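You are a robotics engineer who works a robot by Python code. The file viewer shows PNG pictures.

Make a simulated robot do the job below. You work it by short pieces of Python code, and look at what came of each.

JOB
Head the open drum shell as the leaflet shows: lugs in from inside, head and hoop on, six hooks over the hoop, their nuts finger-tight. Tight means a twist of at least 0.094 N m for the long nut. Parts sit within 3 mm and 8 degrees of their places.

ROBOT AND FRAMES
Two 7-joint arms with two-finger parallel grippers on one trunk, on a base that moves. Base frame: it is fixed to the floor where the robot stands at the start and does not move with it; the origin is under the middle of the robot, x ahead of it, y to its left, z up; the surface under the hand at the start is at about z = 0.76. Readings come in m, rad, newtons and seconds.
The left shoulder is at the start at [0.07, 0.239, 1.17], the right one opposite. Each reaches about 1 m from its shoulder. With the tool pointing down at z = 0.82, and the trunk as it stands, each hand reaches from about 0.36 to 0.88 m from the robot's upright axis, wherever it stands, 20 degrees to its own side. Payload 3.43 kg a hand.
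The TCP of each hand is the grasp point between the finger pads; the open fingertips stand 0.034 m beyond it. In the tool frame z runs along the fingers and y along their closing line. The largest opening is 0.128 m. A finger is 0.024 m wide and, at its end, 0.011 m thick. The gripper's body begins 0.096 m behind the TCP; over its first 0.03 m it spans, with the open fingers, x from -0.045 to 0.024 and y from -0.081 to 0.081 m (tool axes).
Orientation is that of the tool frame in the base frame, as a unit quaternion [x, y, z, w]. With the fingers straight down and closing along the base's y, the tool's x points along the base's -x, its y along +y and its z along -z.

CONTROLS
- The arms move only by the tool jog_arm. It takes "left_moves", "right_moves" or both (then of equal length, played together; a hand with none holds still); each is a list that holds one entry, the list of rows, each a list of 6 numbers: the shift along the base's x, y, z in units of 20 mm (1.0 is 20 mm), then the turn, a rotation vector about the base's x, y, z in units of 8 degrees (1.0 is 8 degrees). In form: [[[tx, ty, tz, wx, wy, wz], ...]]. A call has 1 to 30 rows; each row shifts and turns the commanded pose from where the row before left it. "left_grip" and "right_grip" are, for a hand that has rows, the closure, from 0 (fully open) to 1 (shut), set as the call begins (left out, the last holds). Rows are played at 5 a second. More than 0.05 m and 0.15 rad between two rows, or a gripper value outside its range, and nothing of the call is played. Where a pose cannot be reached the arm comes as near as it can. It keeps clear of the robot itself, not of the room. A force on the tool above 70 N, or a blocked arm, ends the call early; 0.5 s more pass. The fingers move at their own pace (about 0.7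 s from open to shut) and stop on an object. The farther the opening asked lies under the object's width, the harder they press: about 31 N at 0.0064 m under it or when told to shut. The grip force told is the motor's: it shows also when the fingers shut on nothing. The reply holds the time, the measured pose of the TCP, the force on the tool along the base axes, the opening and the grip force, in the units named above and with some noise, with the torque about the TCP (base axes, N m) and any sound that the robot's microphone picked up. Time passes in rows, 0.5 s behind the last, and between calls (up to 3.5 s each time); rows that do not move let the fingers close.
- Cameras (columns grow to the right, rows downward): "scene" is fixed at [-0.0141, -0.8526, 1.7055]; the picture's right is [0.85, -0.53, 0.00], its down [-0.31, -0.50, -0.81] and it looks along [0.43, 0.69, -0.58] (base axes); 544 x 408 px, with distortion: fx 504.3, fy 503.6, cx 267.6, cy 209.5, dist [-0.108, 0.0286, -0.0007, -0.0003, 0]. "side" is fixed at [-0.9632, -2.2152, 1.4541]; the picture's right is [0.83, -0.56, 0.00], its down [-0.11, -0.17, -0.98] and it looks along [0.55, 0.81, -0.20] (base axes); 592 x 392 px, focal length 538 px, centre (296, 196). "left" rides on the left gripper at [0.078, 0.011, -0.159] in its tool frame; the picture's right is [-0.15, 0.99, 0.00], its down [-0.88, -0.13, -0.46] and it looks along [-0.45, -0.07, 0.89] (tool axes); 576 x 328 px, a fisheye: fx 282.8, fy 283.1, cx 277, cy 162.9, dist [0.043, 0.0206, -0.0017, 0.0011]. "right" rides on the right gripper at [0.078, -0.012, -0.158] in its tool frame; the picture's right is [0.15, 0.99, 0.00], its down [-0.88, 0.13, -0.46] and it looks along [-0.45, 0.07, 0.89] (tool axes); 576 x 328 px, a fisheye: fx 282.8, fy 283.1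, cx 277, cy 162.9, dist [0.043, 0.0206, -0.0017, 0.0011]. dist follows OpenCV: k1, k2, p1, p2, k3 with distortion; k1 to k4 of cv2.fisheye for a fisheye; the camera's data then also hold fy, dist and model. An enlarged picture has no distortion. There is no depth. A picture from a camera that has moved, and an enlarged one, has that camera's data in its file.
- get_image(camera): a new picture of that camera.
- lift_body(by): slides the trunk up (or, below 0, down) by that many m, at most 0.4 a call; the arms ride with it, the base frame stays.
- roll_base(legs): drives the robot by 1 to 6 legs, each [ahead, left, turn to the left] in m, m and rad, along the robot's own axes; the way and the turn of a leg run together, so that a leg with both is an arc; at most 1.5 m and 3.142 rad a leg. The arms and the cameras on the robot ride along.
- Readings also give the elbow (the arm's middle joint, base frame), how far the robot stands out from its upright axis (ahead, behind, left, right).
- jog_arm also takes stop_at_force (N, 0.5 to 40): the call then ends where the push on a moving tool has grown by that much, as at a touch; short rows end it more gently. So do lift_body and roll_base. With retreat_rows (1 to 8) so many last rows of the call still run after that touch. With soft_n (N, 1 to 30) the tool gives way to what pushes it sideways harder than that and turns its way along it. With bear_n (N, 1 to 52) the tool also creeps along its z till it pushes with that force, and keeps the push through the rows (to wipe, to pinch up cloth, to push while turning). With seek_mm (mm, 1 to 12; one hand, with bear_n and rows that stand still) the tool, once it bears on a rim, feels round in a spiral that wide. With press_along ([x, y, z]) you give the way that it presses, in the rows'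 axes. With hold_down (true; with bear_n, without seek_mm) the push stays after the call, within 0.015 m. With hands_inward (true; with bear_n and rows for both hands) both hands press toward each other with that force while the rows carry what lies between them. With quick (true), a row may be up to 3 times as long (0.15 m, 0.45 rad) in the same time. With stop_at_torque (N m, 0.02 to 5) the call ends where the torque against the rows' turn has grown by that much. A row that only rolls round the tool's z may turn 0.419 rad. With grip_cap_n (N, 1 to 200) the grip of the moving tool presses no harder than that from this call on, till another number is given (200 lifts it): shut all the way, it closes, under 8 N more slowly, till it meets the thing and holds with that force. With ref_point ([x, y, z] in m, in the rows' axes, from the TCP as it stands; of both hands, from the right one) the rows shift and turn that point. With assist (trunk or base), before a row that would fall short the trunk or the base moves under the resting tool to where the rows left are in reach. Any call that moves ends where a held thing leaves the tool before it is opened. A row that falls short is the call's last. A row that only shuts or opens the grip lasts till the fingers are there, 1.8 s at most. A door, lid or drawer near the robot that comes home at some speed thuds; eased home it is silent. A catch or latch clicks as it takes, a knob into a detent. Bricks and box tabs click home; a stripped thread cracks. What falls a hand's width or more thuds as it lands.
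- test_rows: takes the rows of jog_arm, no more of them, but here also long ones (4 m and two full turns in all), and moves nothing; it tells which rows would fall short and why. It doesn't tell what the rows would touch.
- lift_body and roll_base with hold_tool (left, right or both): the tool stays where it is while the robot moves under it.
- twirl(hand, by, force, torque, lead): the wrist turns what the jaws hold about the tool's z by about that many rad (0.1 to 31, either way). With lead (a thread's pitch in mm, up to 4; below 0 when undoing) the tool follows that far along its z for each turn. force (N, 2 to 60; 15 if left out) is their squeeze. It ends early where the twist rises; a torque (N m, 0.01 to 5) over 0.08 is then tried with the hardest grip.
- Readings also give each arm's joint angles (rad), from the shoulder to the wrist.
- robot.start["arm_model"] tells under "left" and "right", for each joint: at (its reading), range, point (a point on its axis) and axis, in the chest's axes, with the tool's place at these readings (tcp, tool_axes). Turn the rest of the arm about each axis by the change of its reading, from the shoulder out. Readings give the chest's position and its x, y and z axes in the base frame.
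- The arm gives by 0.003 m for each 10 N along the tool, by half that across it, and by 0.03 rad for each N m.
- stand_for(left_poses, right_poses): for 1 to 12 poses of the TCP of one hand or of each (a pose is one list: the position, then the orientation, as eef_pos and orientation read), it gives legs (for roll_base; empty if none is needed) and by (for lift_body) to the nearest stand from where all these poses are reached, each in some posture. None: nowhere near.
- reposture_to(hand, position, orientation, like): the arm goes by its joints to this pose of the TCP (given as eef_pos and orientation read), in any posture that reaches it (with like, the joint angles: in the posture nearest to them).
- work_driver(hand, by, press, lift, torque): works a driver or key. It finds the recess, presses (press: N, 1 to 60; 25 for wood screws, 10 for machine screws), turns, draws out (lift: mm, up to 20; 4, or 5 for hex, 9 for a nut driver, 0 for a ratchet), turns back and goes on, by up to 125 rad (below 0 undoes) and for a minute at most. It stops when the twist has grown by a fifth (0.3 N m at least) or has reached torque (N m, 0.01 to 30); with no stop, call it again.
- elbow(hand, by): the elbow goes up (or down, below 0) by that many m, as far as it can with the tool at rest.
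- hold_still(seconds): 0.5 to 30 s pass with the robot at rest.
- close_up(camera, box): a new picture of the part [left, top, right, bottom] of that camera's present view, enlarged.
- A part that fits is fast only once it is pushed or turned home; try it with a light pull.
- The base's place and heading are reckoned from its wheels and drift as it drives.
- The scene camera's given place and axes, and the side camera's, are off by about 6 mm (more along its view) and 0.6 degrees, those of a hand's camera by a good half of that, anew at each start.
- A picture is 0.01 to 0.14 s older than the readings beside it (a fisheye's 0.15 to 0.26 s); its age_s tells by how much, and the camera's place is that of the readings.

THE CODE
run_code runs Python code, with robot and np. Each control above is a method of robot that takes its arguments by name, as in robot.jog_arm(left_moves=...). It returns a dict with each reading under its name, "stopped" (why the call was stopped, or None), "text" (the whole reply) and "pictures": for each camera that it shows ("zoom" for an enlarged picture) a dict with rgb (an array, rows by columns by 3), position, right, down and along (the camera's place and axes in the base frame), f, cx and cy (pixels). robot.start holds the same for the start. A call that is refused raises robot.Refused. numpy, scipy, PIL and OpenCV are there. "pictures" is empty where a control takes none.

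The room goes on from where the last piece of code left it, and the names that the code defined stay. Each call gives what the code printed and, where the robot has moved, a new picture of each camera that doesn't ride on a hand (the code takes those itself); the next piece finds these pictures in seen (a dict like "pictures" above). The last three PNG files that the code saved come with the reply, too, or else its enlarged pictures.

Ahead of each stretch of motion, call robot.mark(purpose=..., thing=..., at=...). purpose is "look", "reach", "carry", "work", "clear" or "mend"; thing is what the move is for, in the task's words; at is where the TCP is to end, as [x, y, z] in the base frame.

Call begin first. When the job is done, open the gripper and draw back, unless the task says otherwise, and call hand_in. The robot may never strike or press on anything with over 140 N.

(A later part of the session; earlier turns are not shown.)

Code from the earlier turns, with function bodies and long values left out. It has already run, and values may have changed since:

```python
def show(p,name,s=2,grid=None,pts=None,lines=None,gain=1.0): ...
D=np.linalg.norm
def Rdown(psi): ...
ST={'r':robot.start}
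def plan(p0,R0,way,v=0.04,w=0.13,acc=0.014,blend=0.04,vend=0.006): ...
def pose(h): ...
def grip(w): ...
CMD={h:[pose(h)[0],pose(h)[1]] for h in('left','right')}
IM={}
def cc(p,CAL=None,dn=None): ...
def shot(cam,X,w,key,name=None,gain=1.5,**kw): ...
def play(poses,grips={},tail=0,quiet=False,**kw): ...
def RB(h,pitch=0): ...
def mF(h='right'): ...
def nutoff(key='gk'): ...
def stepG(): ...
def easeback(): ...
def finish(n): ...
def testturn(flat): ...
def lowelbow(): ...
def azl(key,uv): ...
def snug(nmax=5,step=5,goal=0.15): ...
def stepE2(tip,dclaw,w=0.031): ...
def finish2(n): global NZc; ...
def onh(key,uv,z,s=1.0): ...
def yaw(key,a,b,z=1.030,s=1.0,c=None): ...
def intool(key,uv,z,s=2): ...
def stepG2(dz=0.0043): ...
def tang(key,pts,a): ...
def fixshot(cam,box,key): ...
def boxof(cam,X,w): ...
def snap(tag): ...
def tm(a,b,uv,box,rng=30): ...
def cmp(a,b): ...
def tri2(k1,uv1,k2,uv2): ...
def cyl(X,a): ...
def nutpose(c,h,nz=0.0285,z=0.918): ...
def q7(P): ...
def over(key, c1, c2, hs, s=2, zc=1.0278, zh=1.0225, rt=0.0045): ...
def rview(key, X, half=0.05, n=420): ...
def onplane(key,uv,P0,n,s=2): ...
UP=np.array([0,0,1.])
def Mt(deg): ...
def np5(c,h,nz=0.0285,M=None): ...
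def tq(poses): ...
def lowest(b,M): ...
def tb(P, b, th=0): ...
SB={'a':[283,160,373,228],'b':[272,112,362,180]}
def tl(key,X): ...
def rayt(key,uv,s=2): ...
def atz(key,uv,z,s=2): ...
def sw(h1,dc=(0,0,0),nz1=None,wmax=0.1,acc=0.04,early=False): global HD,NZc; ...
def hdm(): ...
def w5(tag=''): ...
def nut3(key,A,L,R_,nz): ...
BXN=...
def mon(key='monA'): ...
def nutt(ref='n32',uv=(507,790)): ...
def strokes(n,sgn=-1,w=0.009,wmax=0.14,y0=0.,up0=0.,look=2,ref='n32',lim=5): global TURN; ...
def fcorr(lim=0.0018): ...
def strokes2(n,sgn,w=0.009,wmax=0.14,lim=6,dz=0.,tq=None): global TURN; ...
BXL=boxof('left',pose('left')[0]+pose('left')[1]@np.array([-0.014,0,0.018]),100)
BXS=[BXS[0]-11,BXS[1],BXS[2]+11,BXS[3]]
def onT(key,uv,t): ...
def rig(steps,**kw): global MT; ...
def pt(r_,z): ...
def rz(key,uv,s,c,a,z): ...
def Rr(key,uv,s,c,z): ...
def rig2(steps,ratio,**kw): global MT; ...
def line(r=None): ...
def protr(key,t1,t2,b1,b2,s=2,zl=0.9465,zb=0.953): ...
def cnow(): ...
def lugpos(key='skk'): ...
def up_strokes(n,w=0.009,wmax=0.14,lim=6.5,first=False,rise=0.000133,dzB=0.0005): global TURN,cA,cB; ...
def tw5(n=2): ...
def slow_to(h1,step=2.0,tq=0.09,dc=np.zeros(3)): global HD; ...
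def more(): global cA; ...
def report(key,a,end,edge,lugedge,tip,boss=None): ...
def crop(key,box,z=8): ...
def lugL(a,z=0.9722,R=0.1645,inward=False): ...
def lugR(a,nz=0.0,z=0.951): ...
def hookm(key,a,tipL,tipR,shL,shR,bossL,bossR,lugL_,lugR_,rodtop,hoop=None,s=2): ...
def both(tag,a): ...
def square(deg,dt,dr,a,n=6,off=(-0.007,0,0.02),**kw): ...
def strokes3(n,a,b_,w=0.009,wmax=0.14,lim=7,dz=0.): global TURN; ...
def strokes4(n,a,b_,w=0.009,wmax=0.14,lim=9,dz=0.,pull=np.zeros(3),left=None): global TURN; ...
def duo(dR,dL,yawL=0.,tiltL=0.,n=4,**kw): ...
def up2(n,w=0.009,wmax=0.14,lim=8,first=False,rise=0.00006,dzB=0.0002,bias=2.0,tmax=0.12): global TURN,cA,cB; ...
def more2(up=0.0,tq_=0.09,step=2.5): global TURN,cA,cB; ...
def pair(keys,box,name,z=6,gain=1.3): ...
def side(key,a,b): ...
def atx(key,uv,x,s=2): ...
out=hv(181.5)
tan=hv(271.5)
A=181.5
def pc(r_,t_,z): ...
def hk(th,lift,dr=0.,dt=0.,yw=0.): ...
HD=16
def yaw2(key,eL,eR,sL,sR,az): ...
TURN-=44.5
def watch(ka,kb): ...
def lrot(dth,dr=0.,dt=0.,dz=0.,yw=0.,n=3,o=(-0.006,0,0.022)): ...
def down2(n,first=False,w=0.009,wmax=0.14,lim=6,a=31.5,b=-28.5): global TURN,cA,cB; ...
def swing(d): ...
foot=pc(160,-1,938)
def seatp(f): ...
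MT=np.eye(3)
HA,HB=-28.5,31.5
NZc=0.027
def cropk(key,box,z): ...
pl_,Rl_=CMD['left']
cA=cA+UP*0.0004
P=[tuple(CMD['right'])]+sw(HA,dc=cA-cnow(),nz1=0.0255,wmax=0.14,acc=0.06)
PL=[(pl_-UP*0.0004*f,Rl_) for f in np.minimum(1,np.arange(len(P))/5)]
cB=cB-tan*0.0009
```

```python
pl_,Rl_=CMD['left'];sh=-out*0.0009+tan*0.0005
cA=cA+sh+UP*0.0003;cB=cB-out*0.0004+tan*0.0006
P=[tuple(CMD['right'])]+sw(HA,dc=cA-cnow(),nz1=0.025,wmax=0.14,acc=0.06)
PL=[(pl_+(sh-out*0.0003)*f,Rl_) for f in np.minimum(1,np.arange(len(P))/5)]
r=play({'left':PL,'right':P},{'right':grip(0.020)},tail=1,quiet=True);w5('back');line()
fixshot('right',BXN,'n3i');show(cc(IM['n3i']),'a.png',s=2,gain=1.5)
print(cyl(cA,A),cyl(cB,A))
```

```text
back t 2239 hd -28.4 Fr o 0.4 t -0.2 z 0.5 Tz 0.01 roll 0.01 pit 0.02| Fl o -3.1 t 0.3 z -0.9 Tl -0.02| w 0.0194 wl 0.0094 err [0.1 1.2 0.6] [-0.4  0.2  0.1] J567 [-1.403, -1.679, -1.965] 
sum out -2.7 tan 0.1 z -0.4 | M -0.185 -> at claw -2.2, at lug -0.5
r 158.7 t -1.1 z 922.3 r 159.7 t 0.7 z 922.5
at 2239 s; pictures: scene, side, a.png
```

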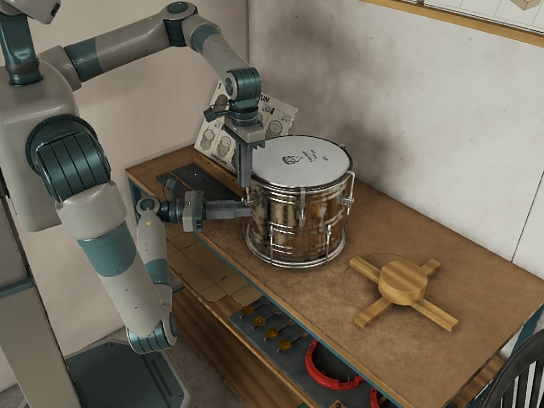

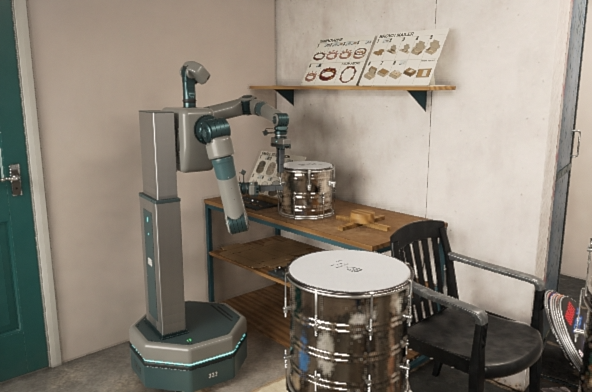

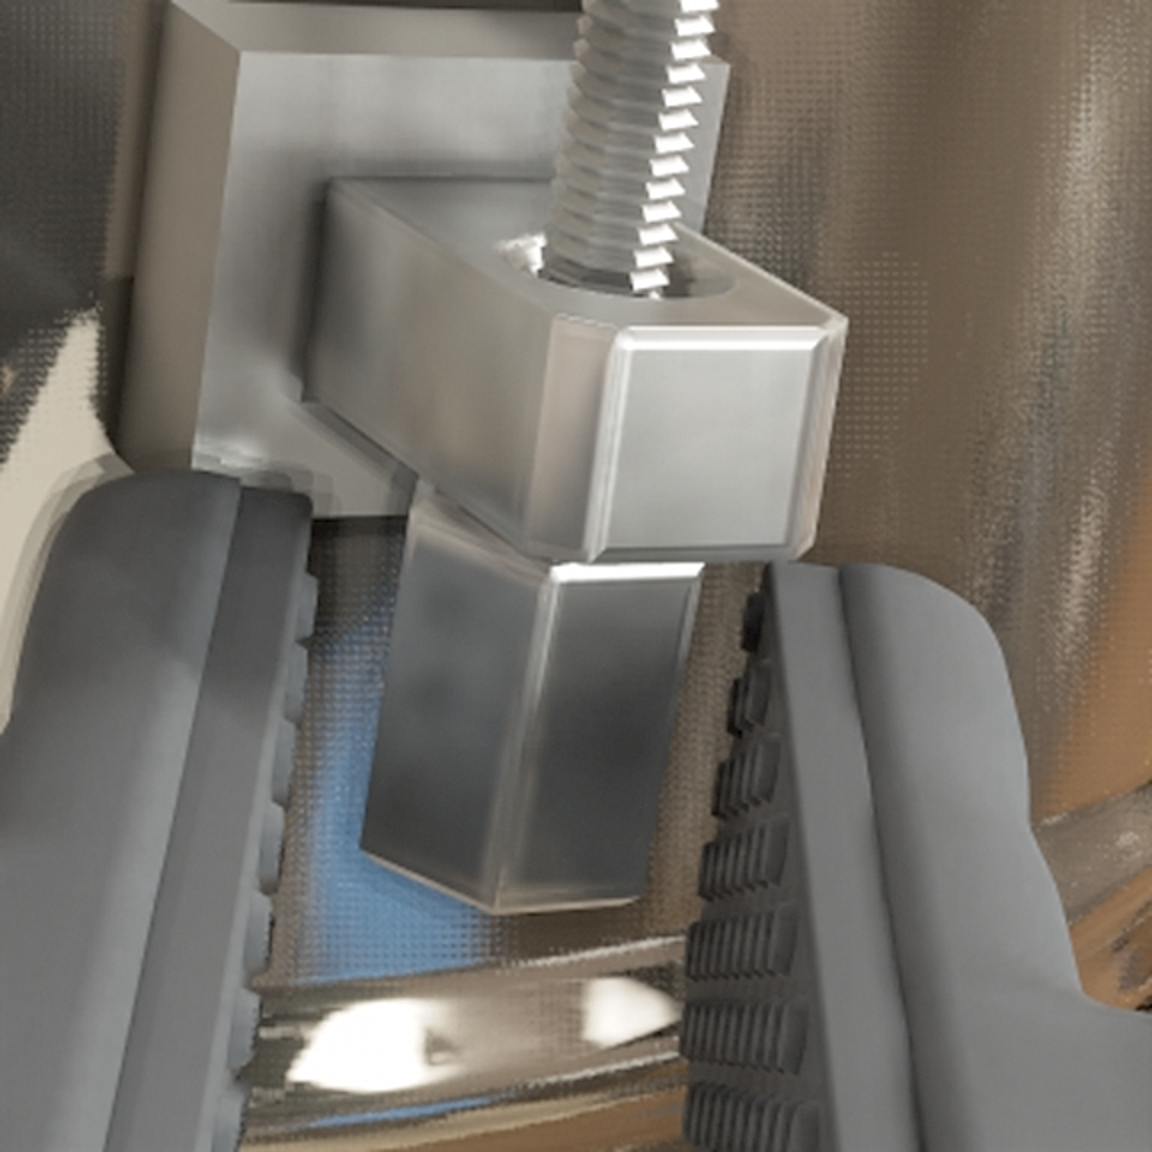

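```python
x_,y_=nut3('n3i',(493,913),(360,851),(638,901),NZc)
pl_,Rl_=CMD['left'];p,R=CMD['right'];cA=cA+R[:,1]*y_-UP*0.0003;cB=cB-UP*0.0001+tan*0.0003
P=[np5(cA,HA,NZc,MT)]*2+sw(HA+5,dc=cA-cnow(),wmax=0.04)
r=play({'left':[(pl_-out*0.0007*f,Rl_) for f in(0.5,1)],'right':P},{'right':1.0},quiet=True);w5('go');TURN+=5
def slow2(tq_=0.11,step=3.0):
    global TURN
    h1=HD;n=max(1,round((HB-HD)/step));r=slow_to(HB,(HB-HD)/n-1e-9,tq=tq_,dc=cB-cnow());TURN+=HD-h1;t_=tw5(1);print('TURN %.0f'%TURN);return t_
if r['right_gripper_width']<0.0132 and r['right_ft_torque'][2]>-0.2: t_=slow2()
```

```text
n3i x -0.6 y 0.0 AF 12.74 front y -0.1
go t 2241 hd -23.6 Fr o -0.5 t 1.3 z 2.2 Tz -0.02 roll 0.02 pit 0.05| Fl o 3.0 t -1.7 z -2.2 Tl 0.01| w 0.0123 wl 0.0094 err [ 0.9  0.5 -1.1] [-0.4  0.1 -0.1] J567 [-1.361, -1.625, -1.953] 
stop: stopped in row 15 (right hand): the torque grew by the amount asked; the commanded pose is now the measured one HD 17.2
hd 17.2 twist 0.031 F o 0.1 t -0.4 z -0.2 | left Tz 0.090 F o 1.5 t -2.2 z -0.2 w 0.0123
TURN -119
at 2246 s; pictures: scene, side
```

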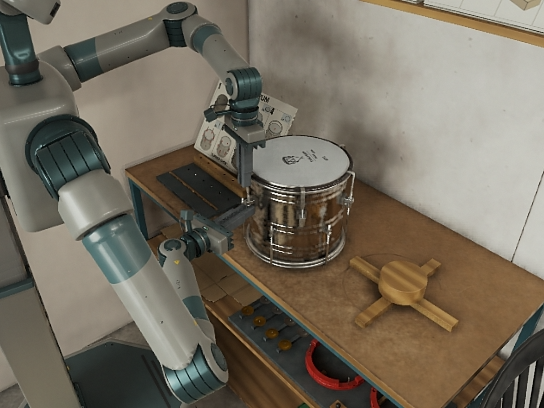

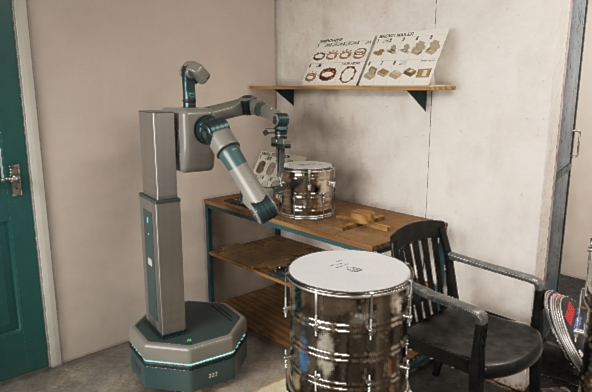

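```python
def seated(t_): return t_>0.17 or ST['r']['right_gripper_width']>0.0131
def finish(nmax=3):
    global TURN,cA,cB
    for k in range(nmax+1):
        for j in range(3):
            if HD>HB-1.5: break
            t_=slow2(tq_=0.14 if j==0 else 0.13,step=3.5)
            if seated(t_): return True
        if k==nmax: break
        F=mF();e=F*[1,1,0]+out*1.0
        if D(e)>1.3: cB=cB+e*0.00018
        h0=HD-60
        r=play({'right':[tuple(CMD['right'])]+sw(h0,dc=cA-cnow(),wmax=0.14,acc=0.06)},{'right':grip(0.020)},quiet=True)
        if r['stopped'] or D(mF())>4: w5('back');return None
        r=play({'right':[tuple(CMD['right'])]*2+sw(h0+5,wmax=0.04)},{'right':1.0},quiet=True);w5('go');TURN+=5
        if r['right_gripper_width']>0.0131 or r['right_ft_torque'][2]<-0.2: tw5(1);return True
    return False
print(finish(2),TURN)
fixshot('right',BXN,'n3j');show(cc(IM['n3j']),'a.png',s=1.5,gain=1.5)
fixshot('left',BXL,'h3v');pair(['h3u','h3v'],(180,0,340,460),'b.png',z=2,gain=1.5)
```

```text
stop: stopped in row 4 (right hand): the torque grew by the amount asked; the commanded pose is now the measured one HD 28.9
hd 28.8 twist 0.026 F o -0.1 t -1.2 z 0.1 | left Tz 0.030 F o 1.4 t -2.4 z -0.3 w 0.0123
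TURN -107
stop: stopped in row 1 (right hand): the torque grew by the amount asked; the commanded pose is now the measured one HD 30.7
hd 30.7 twist 0.084 F o -0.0 t -1.1 z 0.1 | left Tz 0.030 F o 1.2 t -1.8 z -0.0 w 0.0123
TURN -105
go t 2257 hd -25.0 Fr o 4.0 t -2.2 z -0.1 Tz -0.06 roll -0.02 pit 0.05| Fl o -2.4 t 3.7 z -1.9 Tl -0.01| w 0.0123 wl 0.0094 err [-0.2 -1.4 -0.5] [-0.2 -0.  -0.7] J567 [-1.382, -1.623, -1.953] 
stop: stopped in row 16 (right hand): the torque grew by the amount asked; the commanded pose is now the measured one HD 30.5
hd 30.6 twist 0.121 F o 1.7 t -1.4 z 0.2 | left Tz 0.030 F o -2.0 t 0.6 z -0.2 w 0.0123
TURN -45
go t 2266 hd -25.2 Fr o 4.1 t 3.7 z 0.4 Tz -0.16 roll 0.02 pit 0.01| Fl o -3.4 t -0.0 z -0.7 Tl -0.01| w 0.0123 wl 0.0094 err [-0.5  0.4  1.1] [-0.   0.2 -0.8] J567 [-1.381, -1.635, -1.969] 
hd -25.1 twist 0.136 F o 4.5 t 3.5 z 0.6 | left Tz 0.005 F o -3.0 t 0.1 z 0.1 w 0.0123
True -40.48982080363465
at 2267 s; pictures: scene, side, a.png, b.png
```

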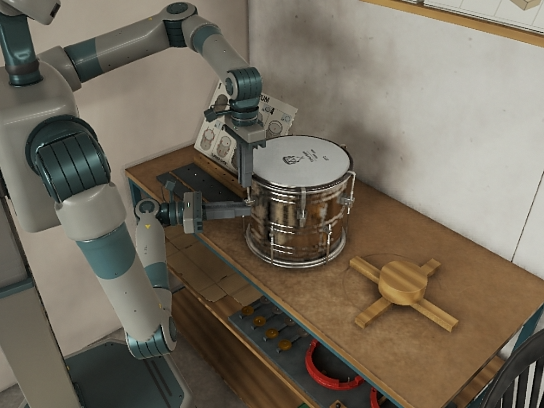

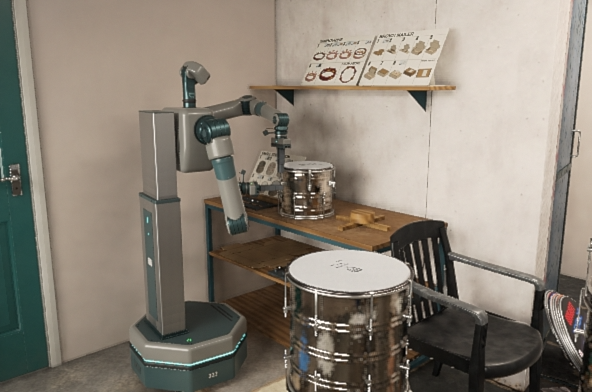

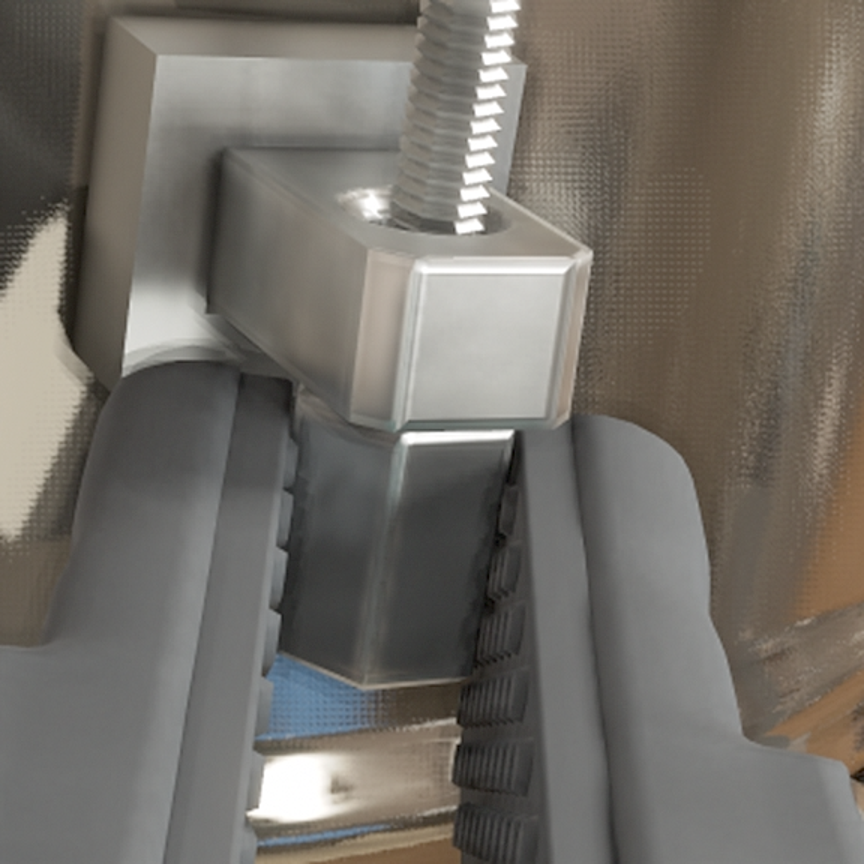

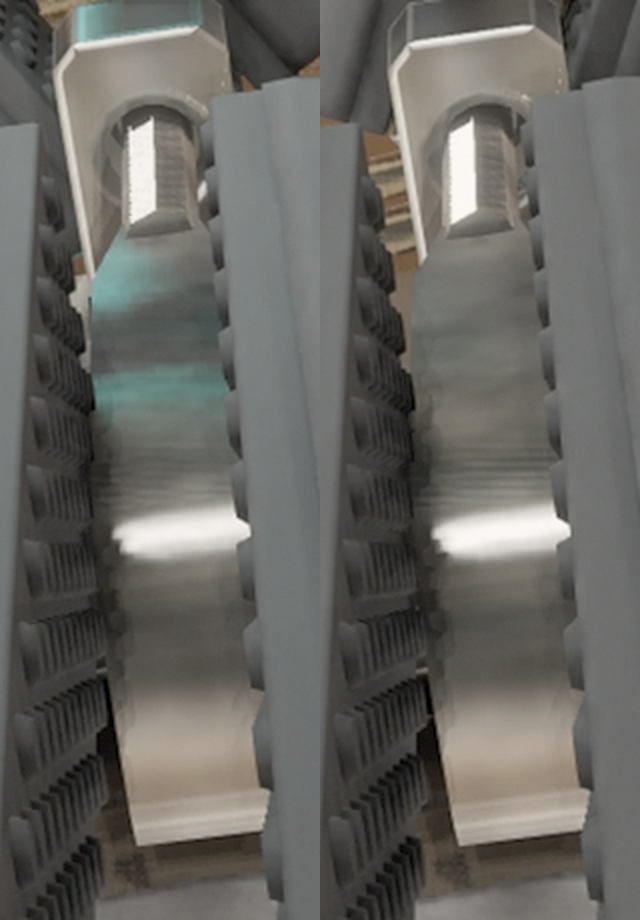

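```python
r=play({'right':sw(HD+7,dc=out*0.001+tan*0.0005,wmax=0.05)},quiet=True);TURN+=7;w5('ease')
cB=cnow()+tan*0.0002+UP*0.0001
if r['right_gripper_width']<0.0131:
    t_=slow2(tq_=0.13,step=3.0)
fixshot('right',BXN,'n3j');show(cc(IM['n3j']),'a.png',s=1.5,gain=1.5)
```

```text
ease t 2268 hd -18.0 Fr o 0.8 t 2.8 z -0.3 Tz -0.16 roll -0.04 pit 0.04| Fl o -2.5 t 1.1 z 0.6 Tl 0.08| w 0.0123 wl 0.0094 err [-0.4 -0.8  1.9] [-0.2  0.4 -0.5] J567 [-1.312, -1.55, -1.951] 
stop: stopped in row 9 (right hand): the torque grew by the amount asked; the commanded pose is now the measured one HD 7.1
hd 7.2 twist 0.027 F o 1.8 t 2.3 z 0.4 | left Tz 0.040 F o -1.4 t 2.2 z -0.5 w 0.0123
TURN -9
at 2271 s; pictures: scene, side, a.png
```

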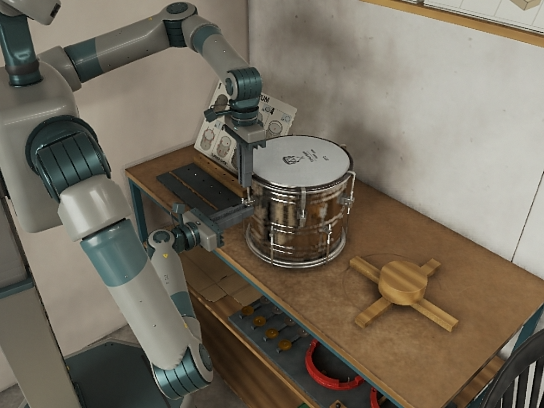

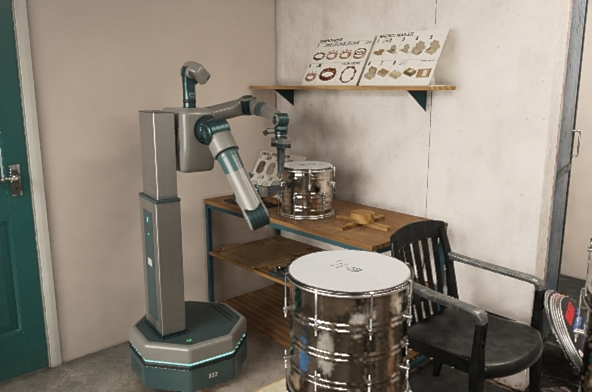

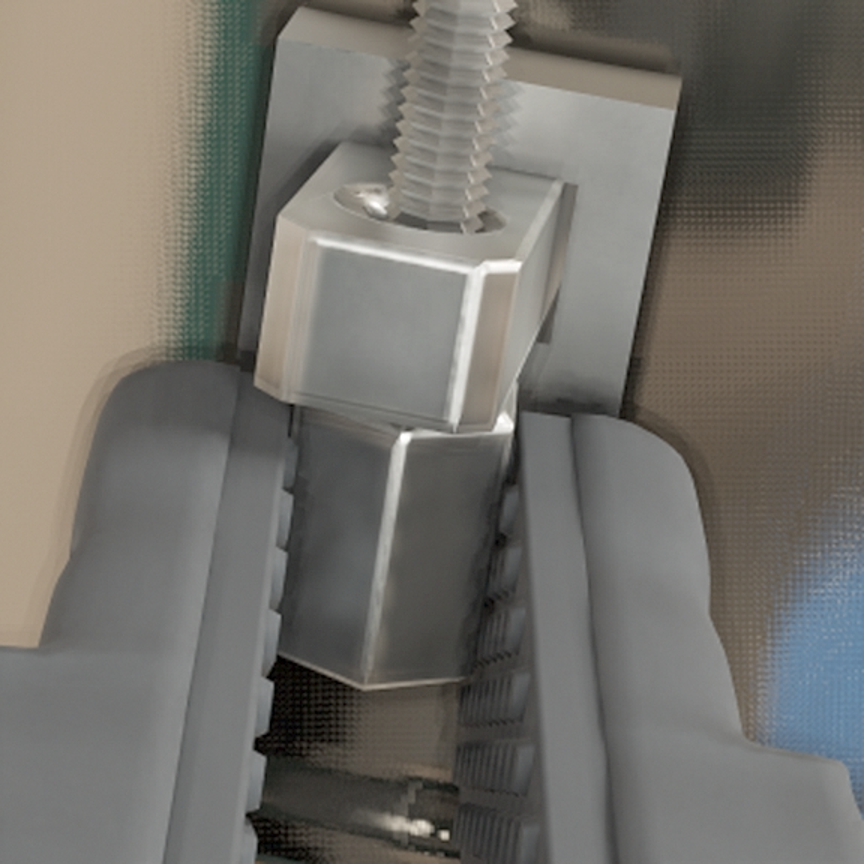

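```python
def nudge(d=5,corr=0.0002):
    global TURN
    F=mF();r=play({'right':sw(HD+d,dc=F*[1,1,0]*corr,wmax=0.035)},tail=2,quiet=True);TURN+=d;w5('nudge %d'%TURN)
    F=mF();T=np.array(r['right_ft_torque'])-np.cross(pose('right')[1][:,2]*NZc,F);return -T[2],r['left_ft_torque'][2],r['right_gripper_width']
for i in range(4):
    t_,tl,w_=nudge()
    if t_>0.23 or w_>0.0129 or tl>0.15 or HD>HB-3: break
fixshot('right',BXN,'n3j');show(cc(IM['n3j']),'a.png',s=1.5,gain=1.5)
fixshot('left',BXL,'h3v');pair(['h3u','h3v'],(180,0,340,460),'b.png',z=2,gain=1.5)
```

```text
nudge -3 t 2272 hd 11.9 Fr o -0.3 t 1.1 z 1.2 Tz -0.18 roll -0.24 pit -0.13| Fl o 0.2 t 1.8 z -0.5 Tl -0.02| w 0.0123 wl 0.0094 err [ 1.4 -0.6 -0.8] [-0.3  0.1 -0.2] J567 [-1.084, -1.124, -1.733] 
nudge 1 t 2273 hd 16.5 Fr o -0.8 t -0.2 z 1.6 Tz -0.39 roll -0.22 pit -0.07| Fl o 0.1 t 2.7 z -0.1 Tl 0.10| w 0.0124 wl 0.0094 err [ 0.1 -0.2 -0.1] [-0.1 -0.2 -0.6] J567 [-1.077, -1.037, -1.676]
at 2273 s; pictures: scene, side, a.png, b.png
```

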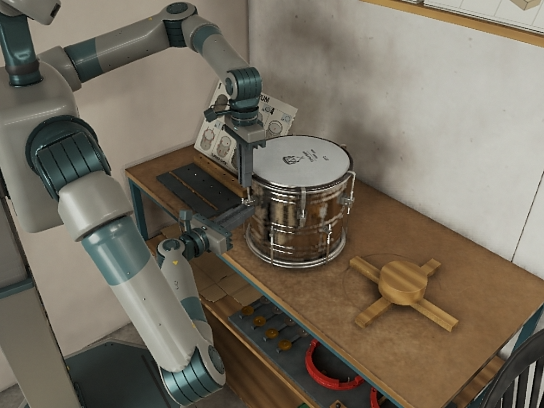

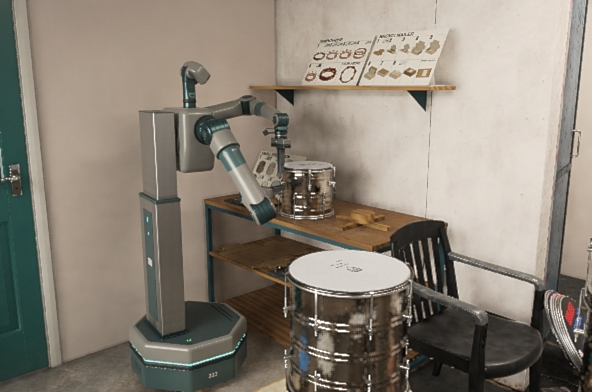

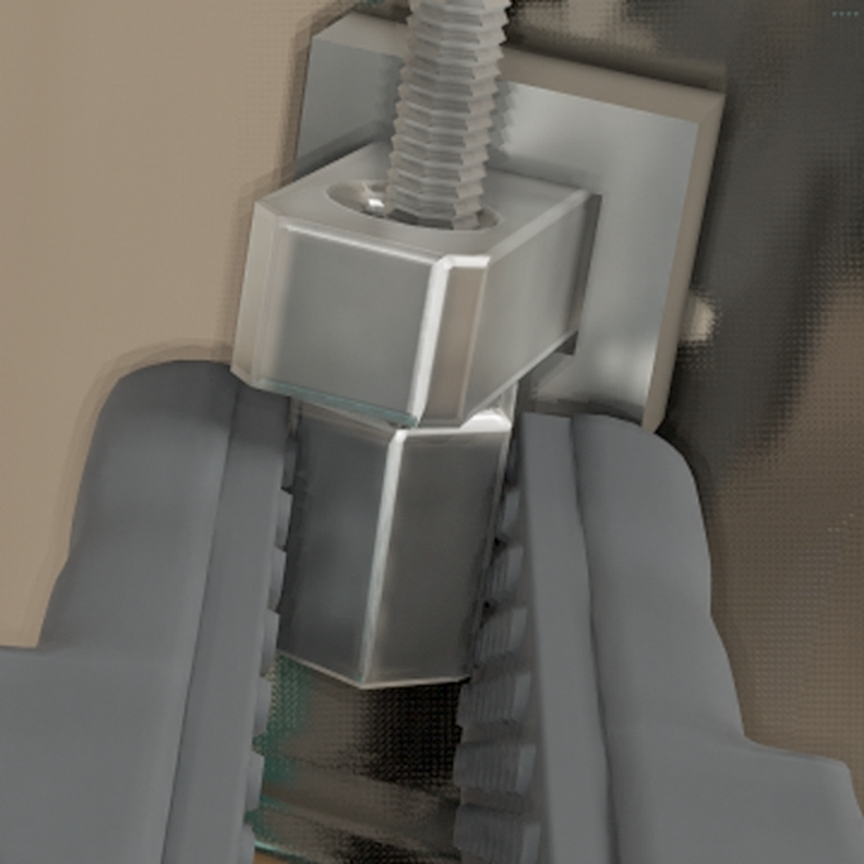

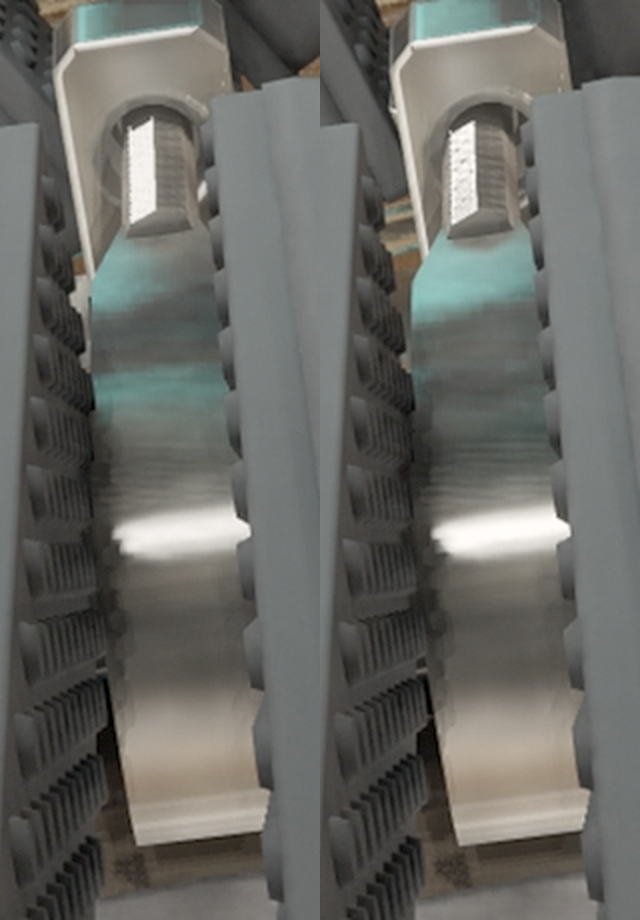

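```python
print(nudge(3,corr=0.0001));tw5(1)
fixshot('right',BXN,'n3k');pair(['n3j','n3k'],(140,200,380,480),'a.png',z=3,gain=1.5)
fixshot('left',BXL,'h3w');pair(['h3v','h3w'],(180,0,340,460),'b.png',z=2,gain=1.5)
```

```text
nudge 4 t 2274 hd 19.6 Fr o 0.0 t 1.4 z 0.7 Tz -0.30 roll -0.05 pit -0.02| Fl o 0.2 t 2.7 z -0.0 Tl 0.15| w 0.0125 wl 0.0094 err [ 0.1 -0.7 -0.3] [-0.1 -0.1 -0.6] J567 [-1.066, -0.977, -1.644] 
(np.float64(0.2973218461563101), 0.15, 0.0125)
hd 19.6 twist 0.224 F o -0.6 t 3.8 z 0.4 | left Tz 0.125 F o 0.9 t 1.8 z 0.1 w 0.0125
at 2275 s; pictures: scene, side, a.png, b.png
```

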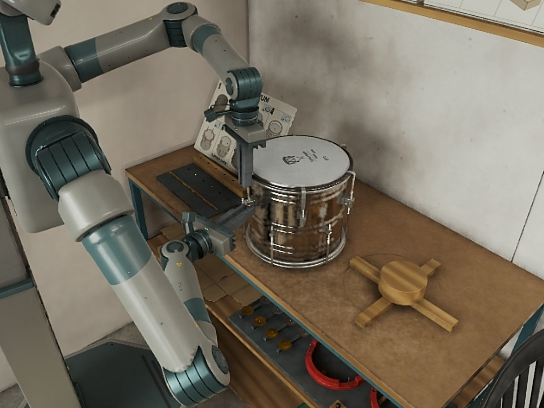

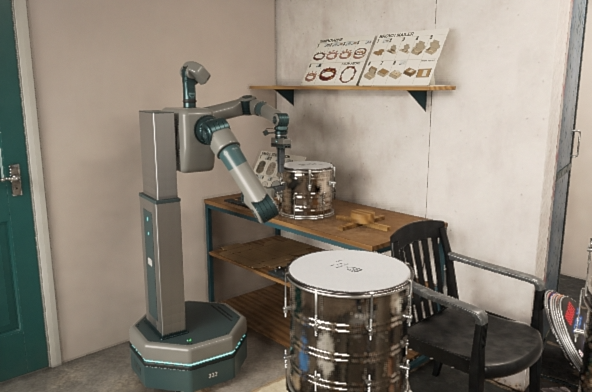

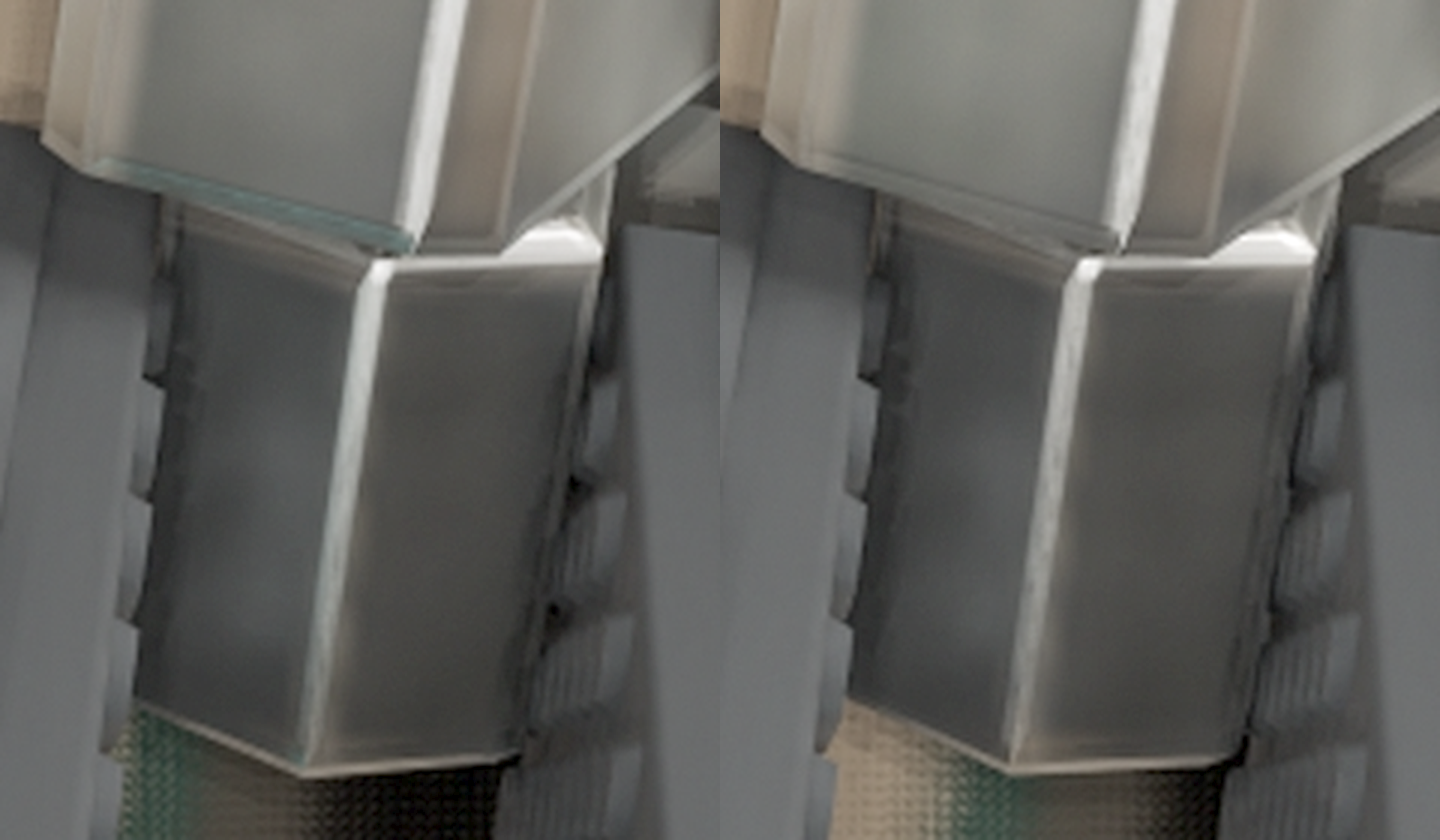

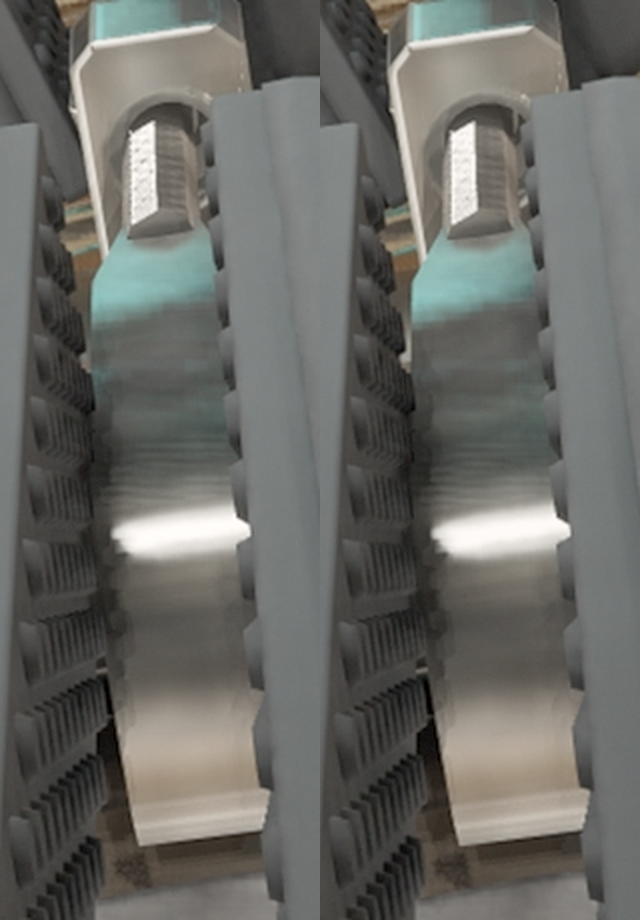

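```python
p,R=CMD['right'];pl_,Rl_=CMD['left']
pr1=pc(245,10,922)
robot.mark(purpose='clear',thing='nut and hook 3',at=list(map(float,pr1)))
r=play({'right':[(p,R)]*2+plan(p,R,[(p-R[:,2]*0.025,R,0.01),(pr1,RB(8))],v=0.025)},{'right':grip(0.023)},quiet=True);w5('r out')
pl1=pl_+UP*0.05+out*0.004
r=play({'left':[(pl_,Rl_)]*2+plan(pl_,Rl_,[(pl1,Rdown(0))],v=0.025)},{'left':grip(0.026)},tail=1,quiet=True);w5('l up')
shot('left',pc(155,0,1000),110,'f3','a.png')
fixshot('scene',SB['a'],'mA2');show(cc(IM['mA2']),'b.png',s=2,gain=1.3)
fixshot('scene',SB['b'],'mB2');show(cc(IM['mB2']),'c.png',s=2,gain=1.3)
watch('mA2','mB2')
```

```text
r out t 2278 hd 8.1 Fr o 0.2 t -0.2 z 0.7 Tz -0.01 roll -0.01 pit -0.03| Fl o -0.2 t 2.0 z 0.3 Tl -0.08| w 0.0224 wl 0.0094 err [-0.2  0.2 -0.4] [0.2 0.1 0.1] J567 [-1.251, -1.206, -1.766] 
l up t 2280 hd 8.0 Fr o -0.7 t 0.8 z -0.1 Tz 0.03 roll 0.02 pit 0.00| Fl o -0.6 t 0.4 z -0.8 Tl -0.02| w 0.0224 wl 0.0261 err [-0.1  0.3 -0.4] [0.2 0.3 0. ] J567 [-1.251, -1.206, -1.766] 
h4 claw [18.7 -1.3] 0.94 | h4 lug [15.4  0. ] 0.93 | h4 boss [15.   0.1] 0.84 | h5 claw [16.3 -4.5] 0.97 | h5 lug [13.3 -3.5] 0.87 | h5 boss [11.1 -3. ] 0.84 | h6 claw [ 8.1 -3.6] 0.61 | h1 claw [ 5.8 -0.5] 0.98 |
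at 2280 s; pictures: scene, side, a.png, b.png, c.png
```

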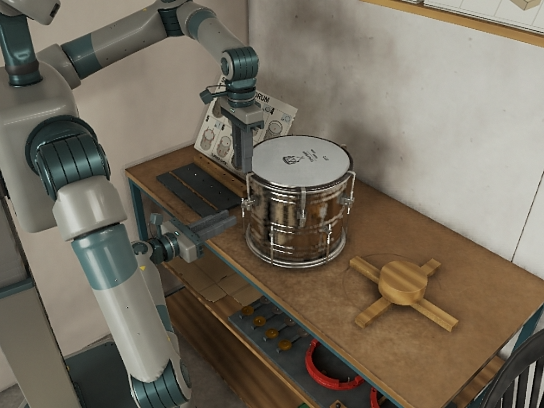

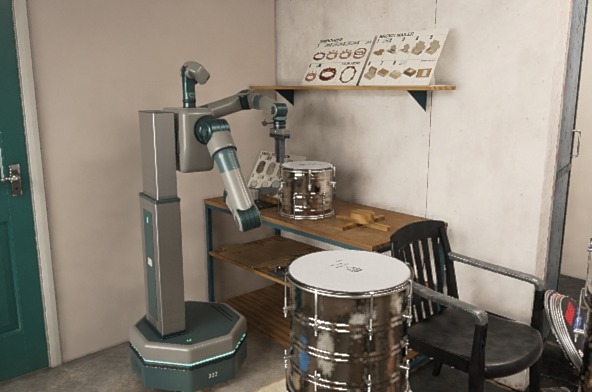

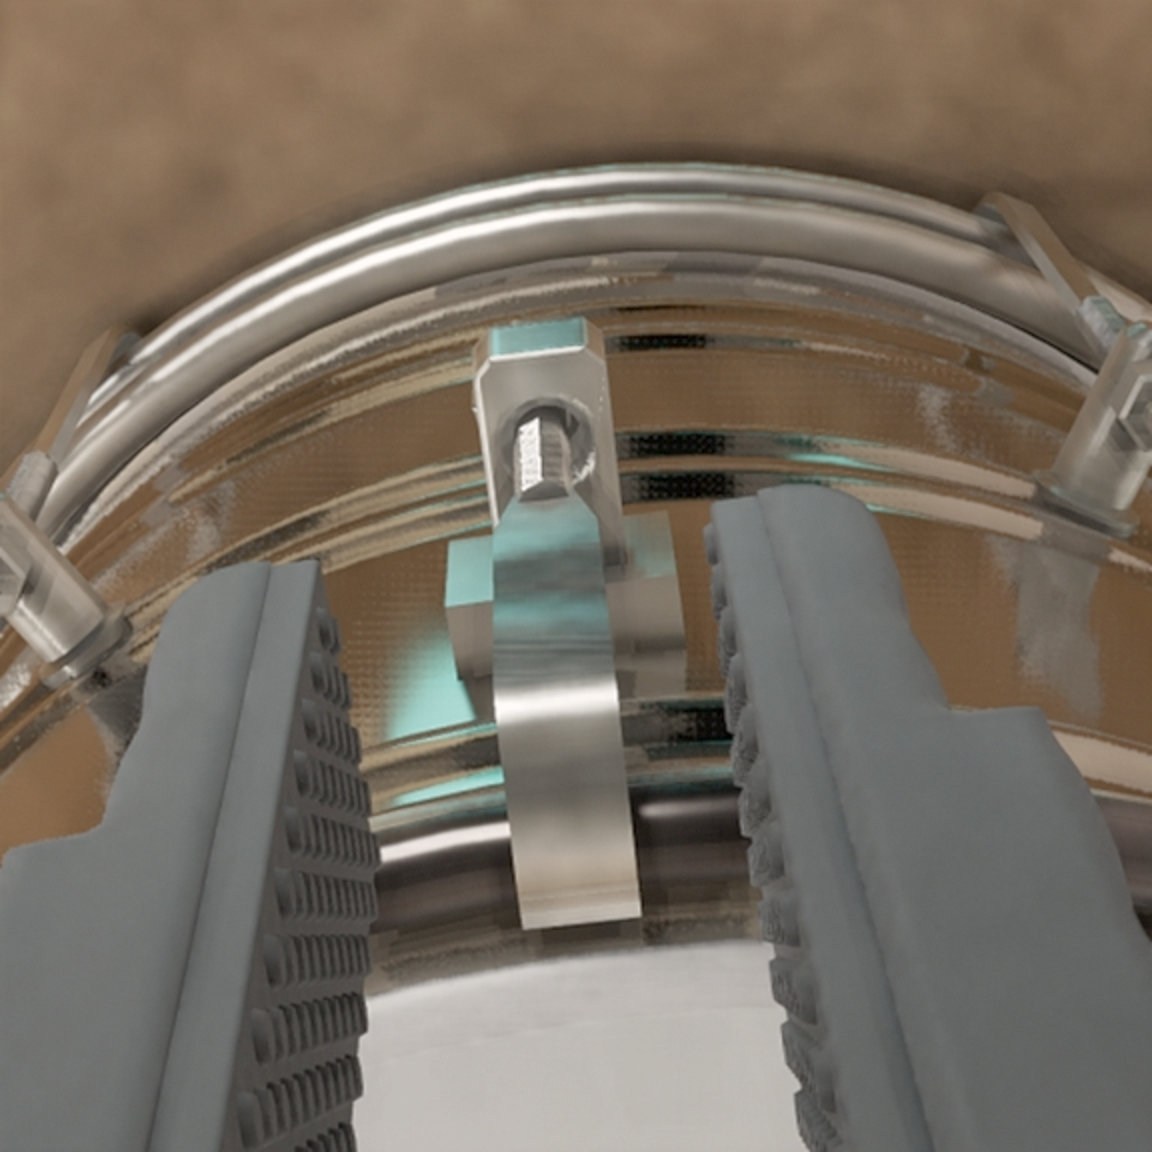

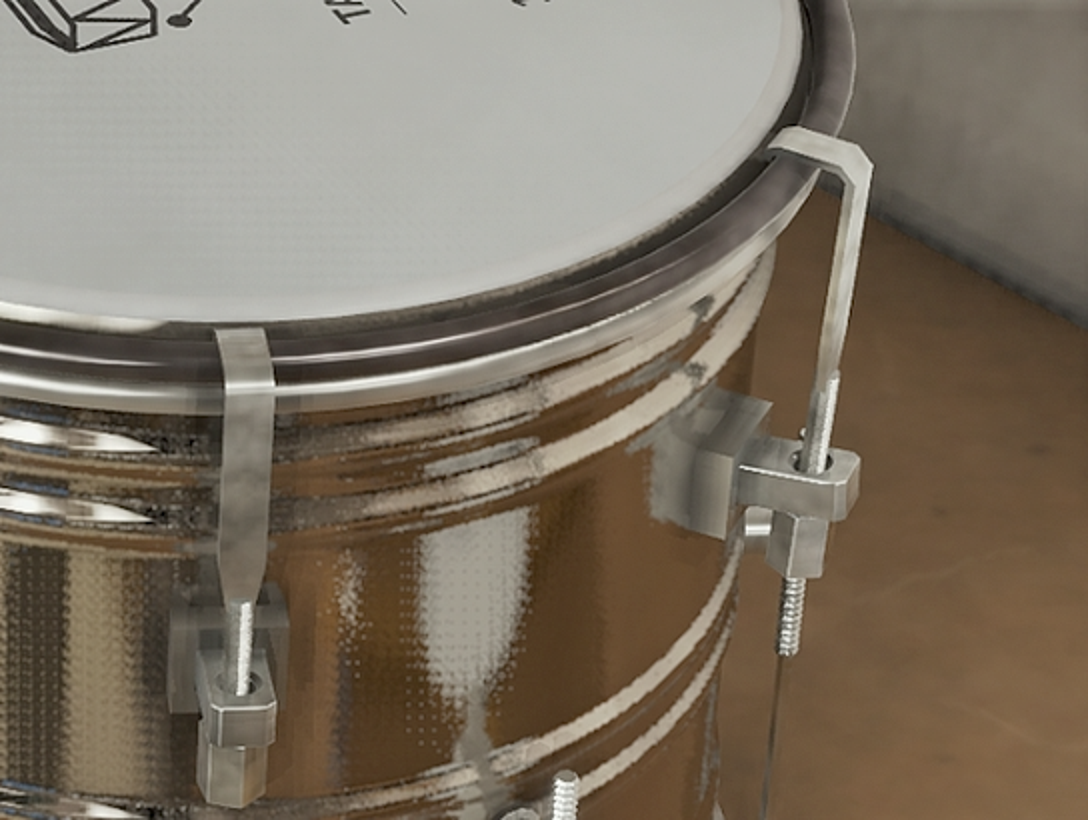

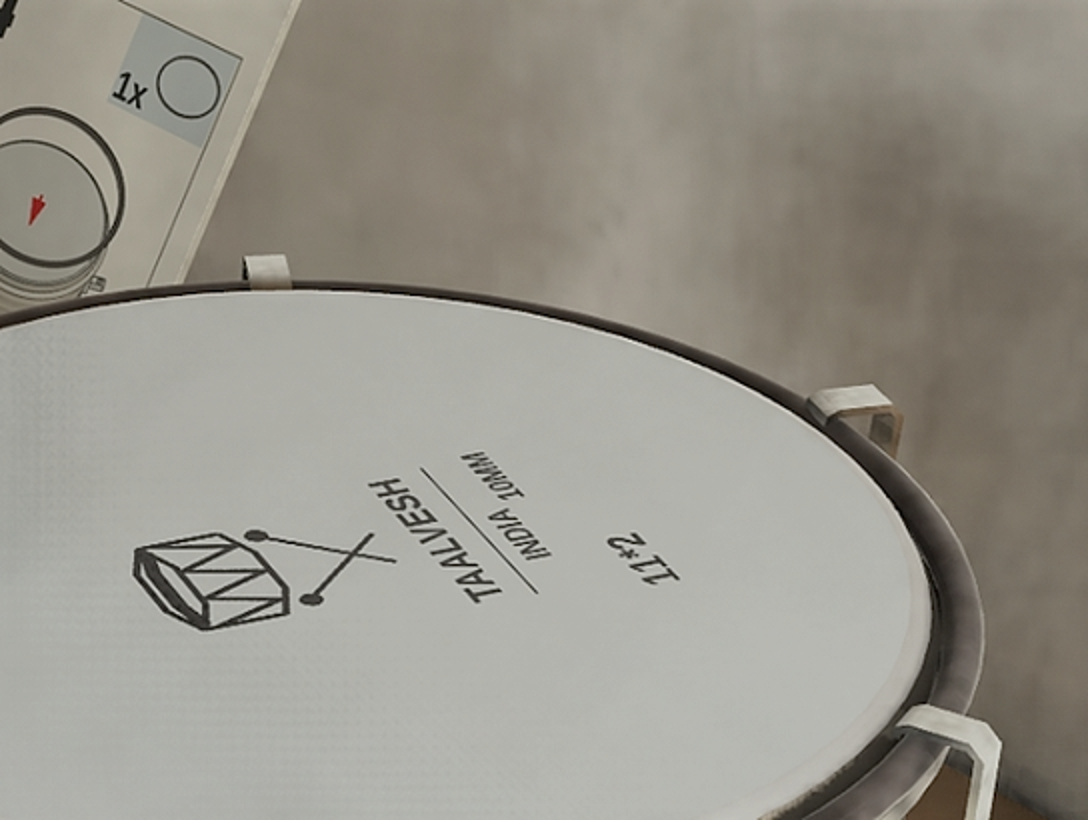

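```python
pair(['mB0','mB1','mB2'],(385,180,465,240),'a.png',z=6,gain=1.4)
fixshot('scene',[335,140,352,153],'z6');show(cc(IM['z6']),'b.png',s=2,gain=1.5)
report('f3',181.8,[(523,929),(640,916)],[(617,700),(637,890)],[(622,560),(605,363)],[(493,360),(585,347)])
pair(['mA0','mA2'],(355,50,450,300),'c.png',z=5)
```

```text
f3 width 10.0 ang 182.6 R 135.9 yaw(ccw) -3.7
  side edge yaw -3.4
  claw end r 135.9 t 1.9 z 1027.8
  lug yaw -4.2  at boss r 139.7 t -5.0 z 947.5 tip r 163.9 t 0.1 z 948.5 stands out 24.3
at 2280 s; pictures: a.png, b.png, c.png
```

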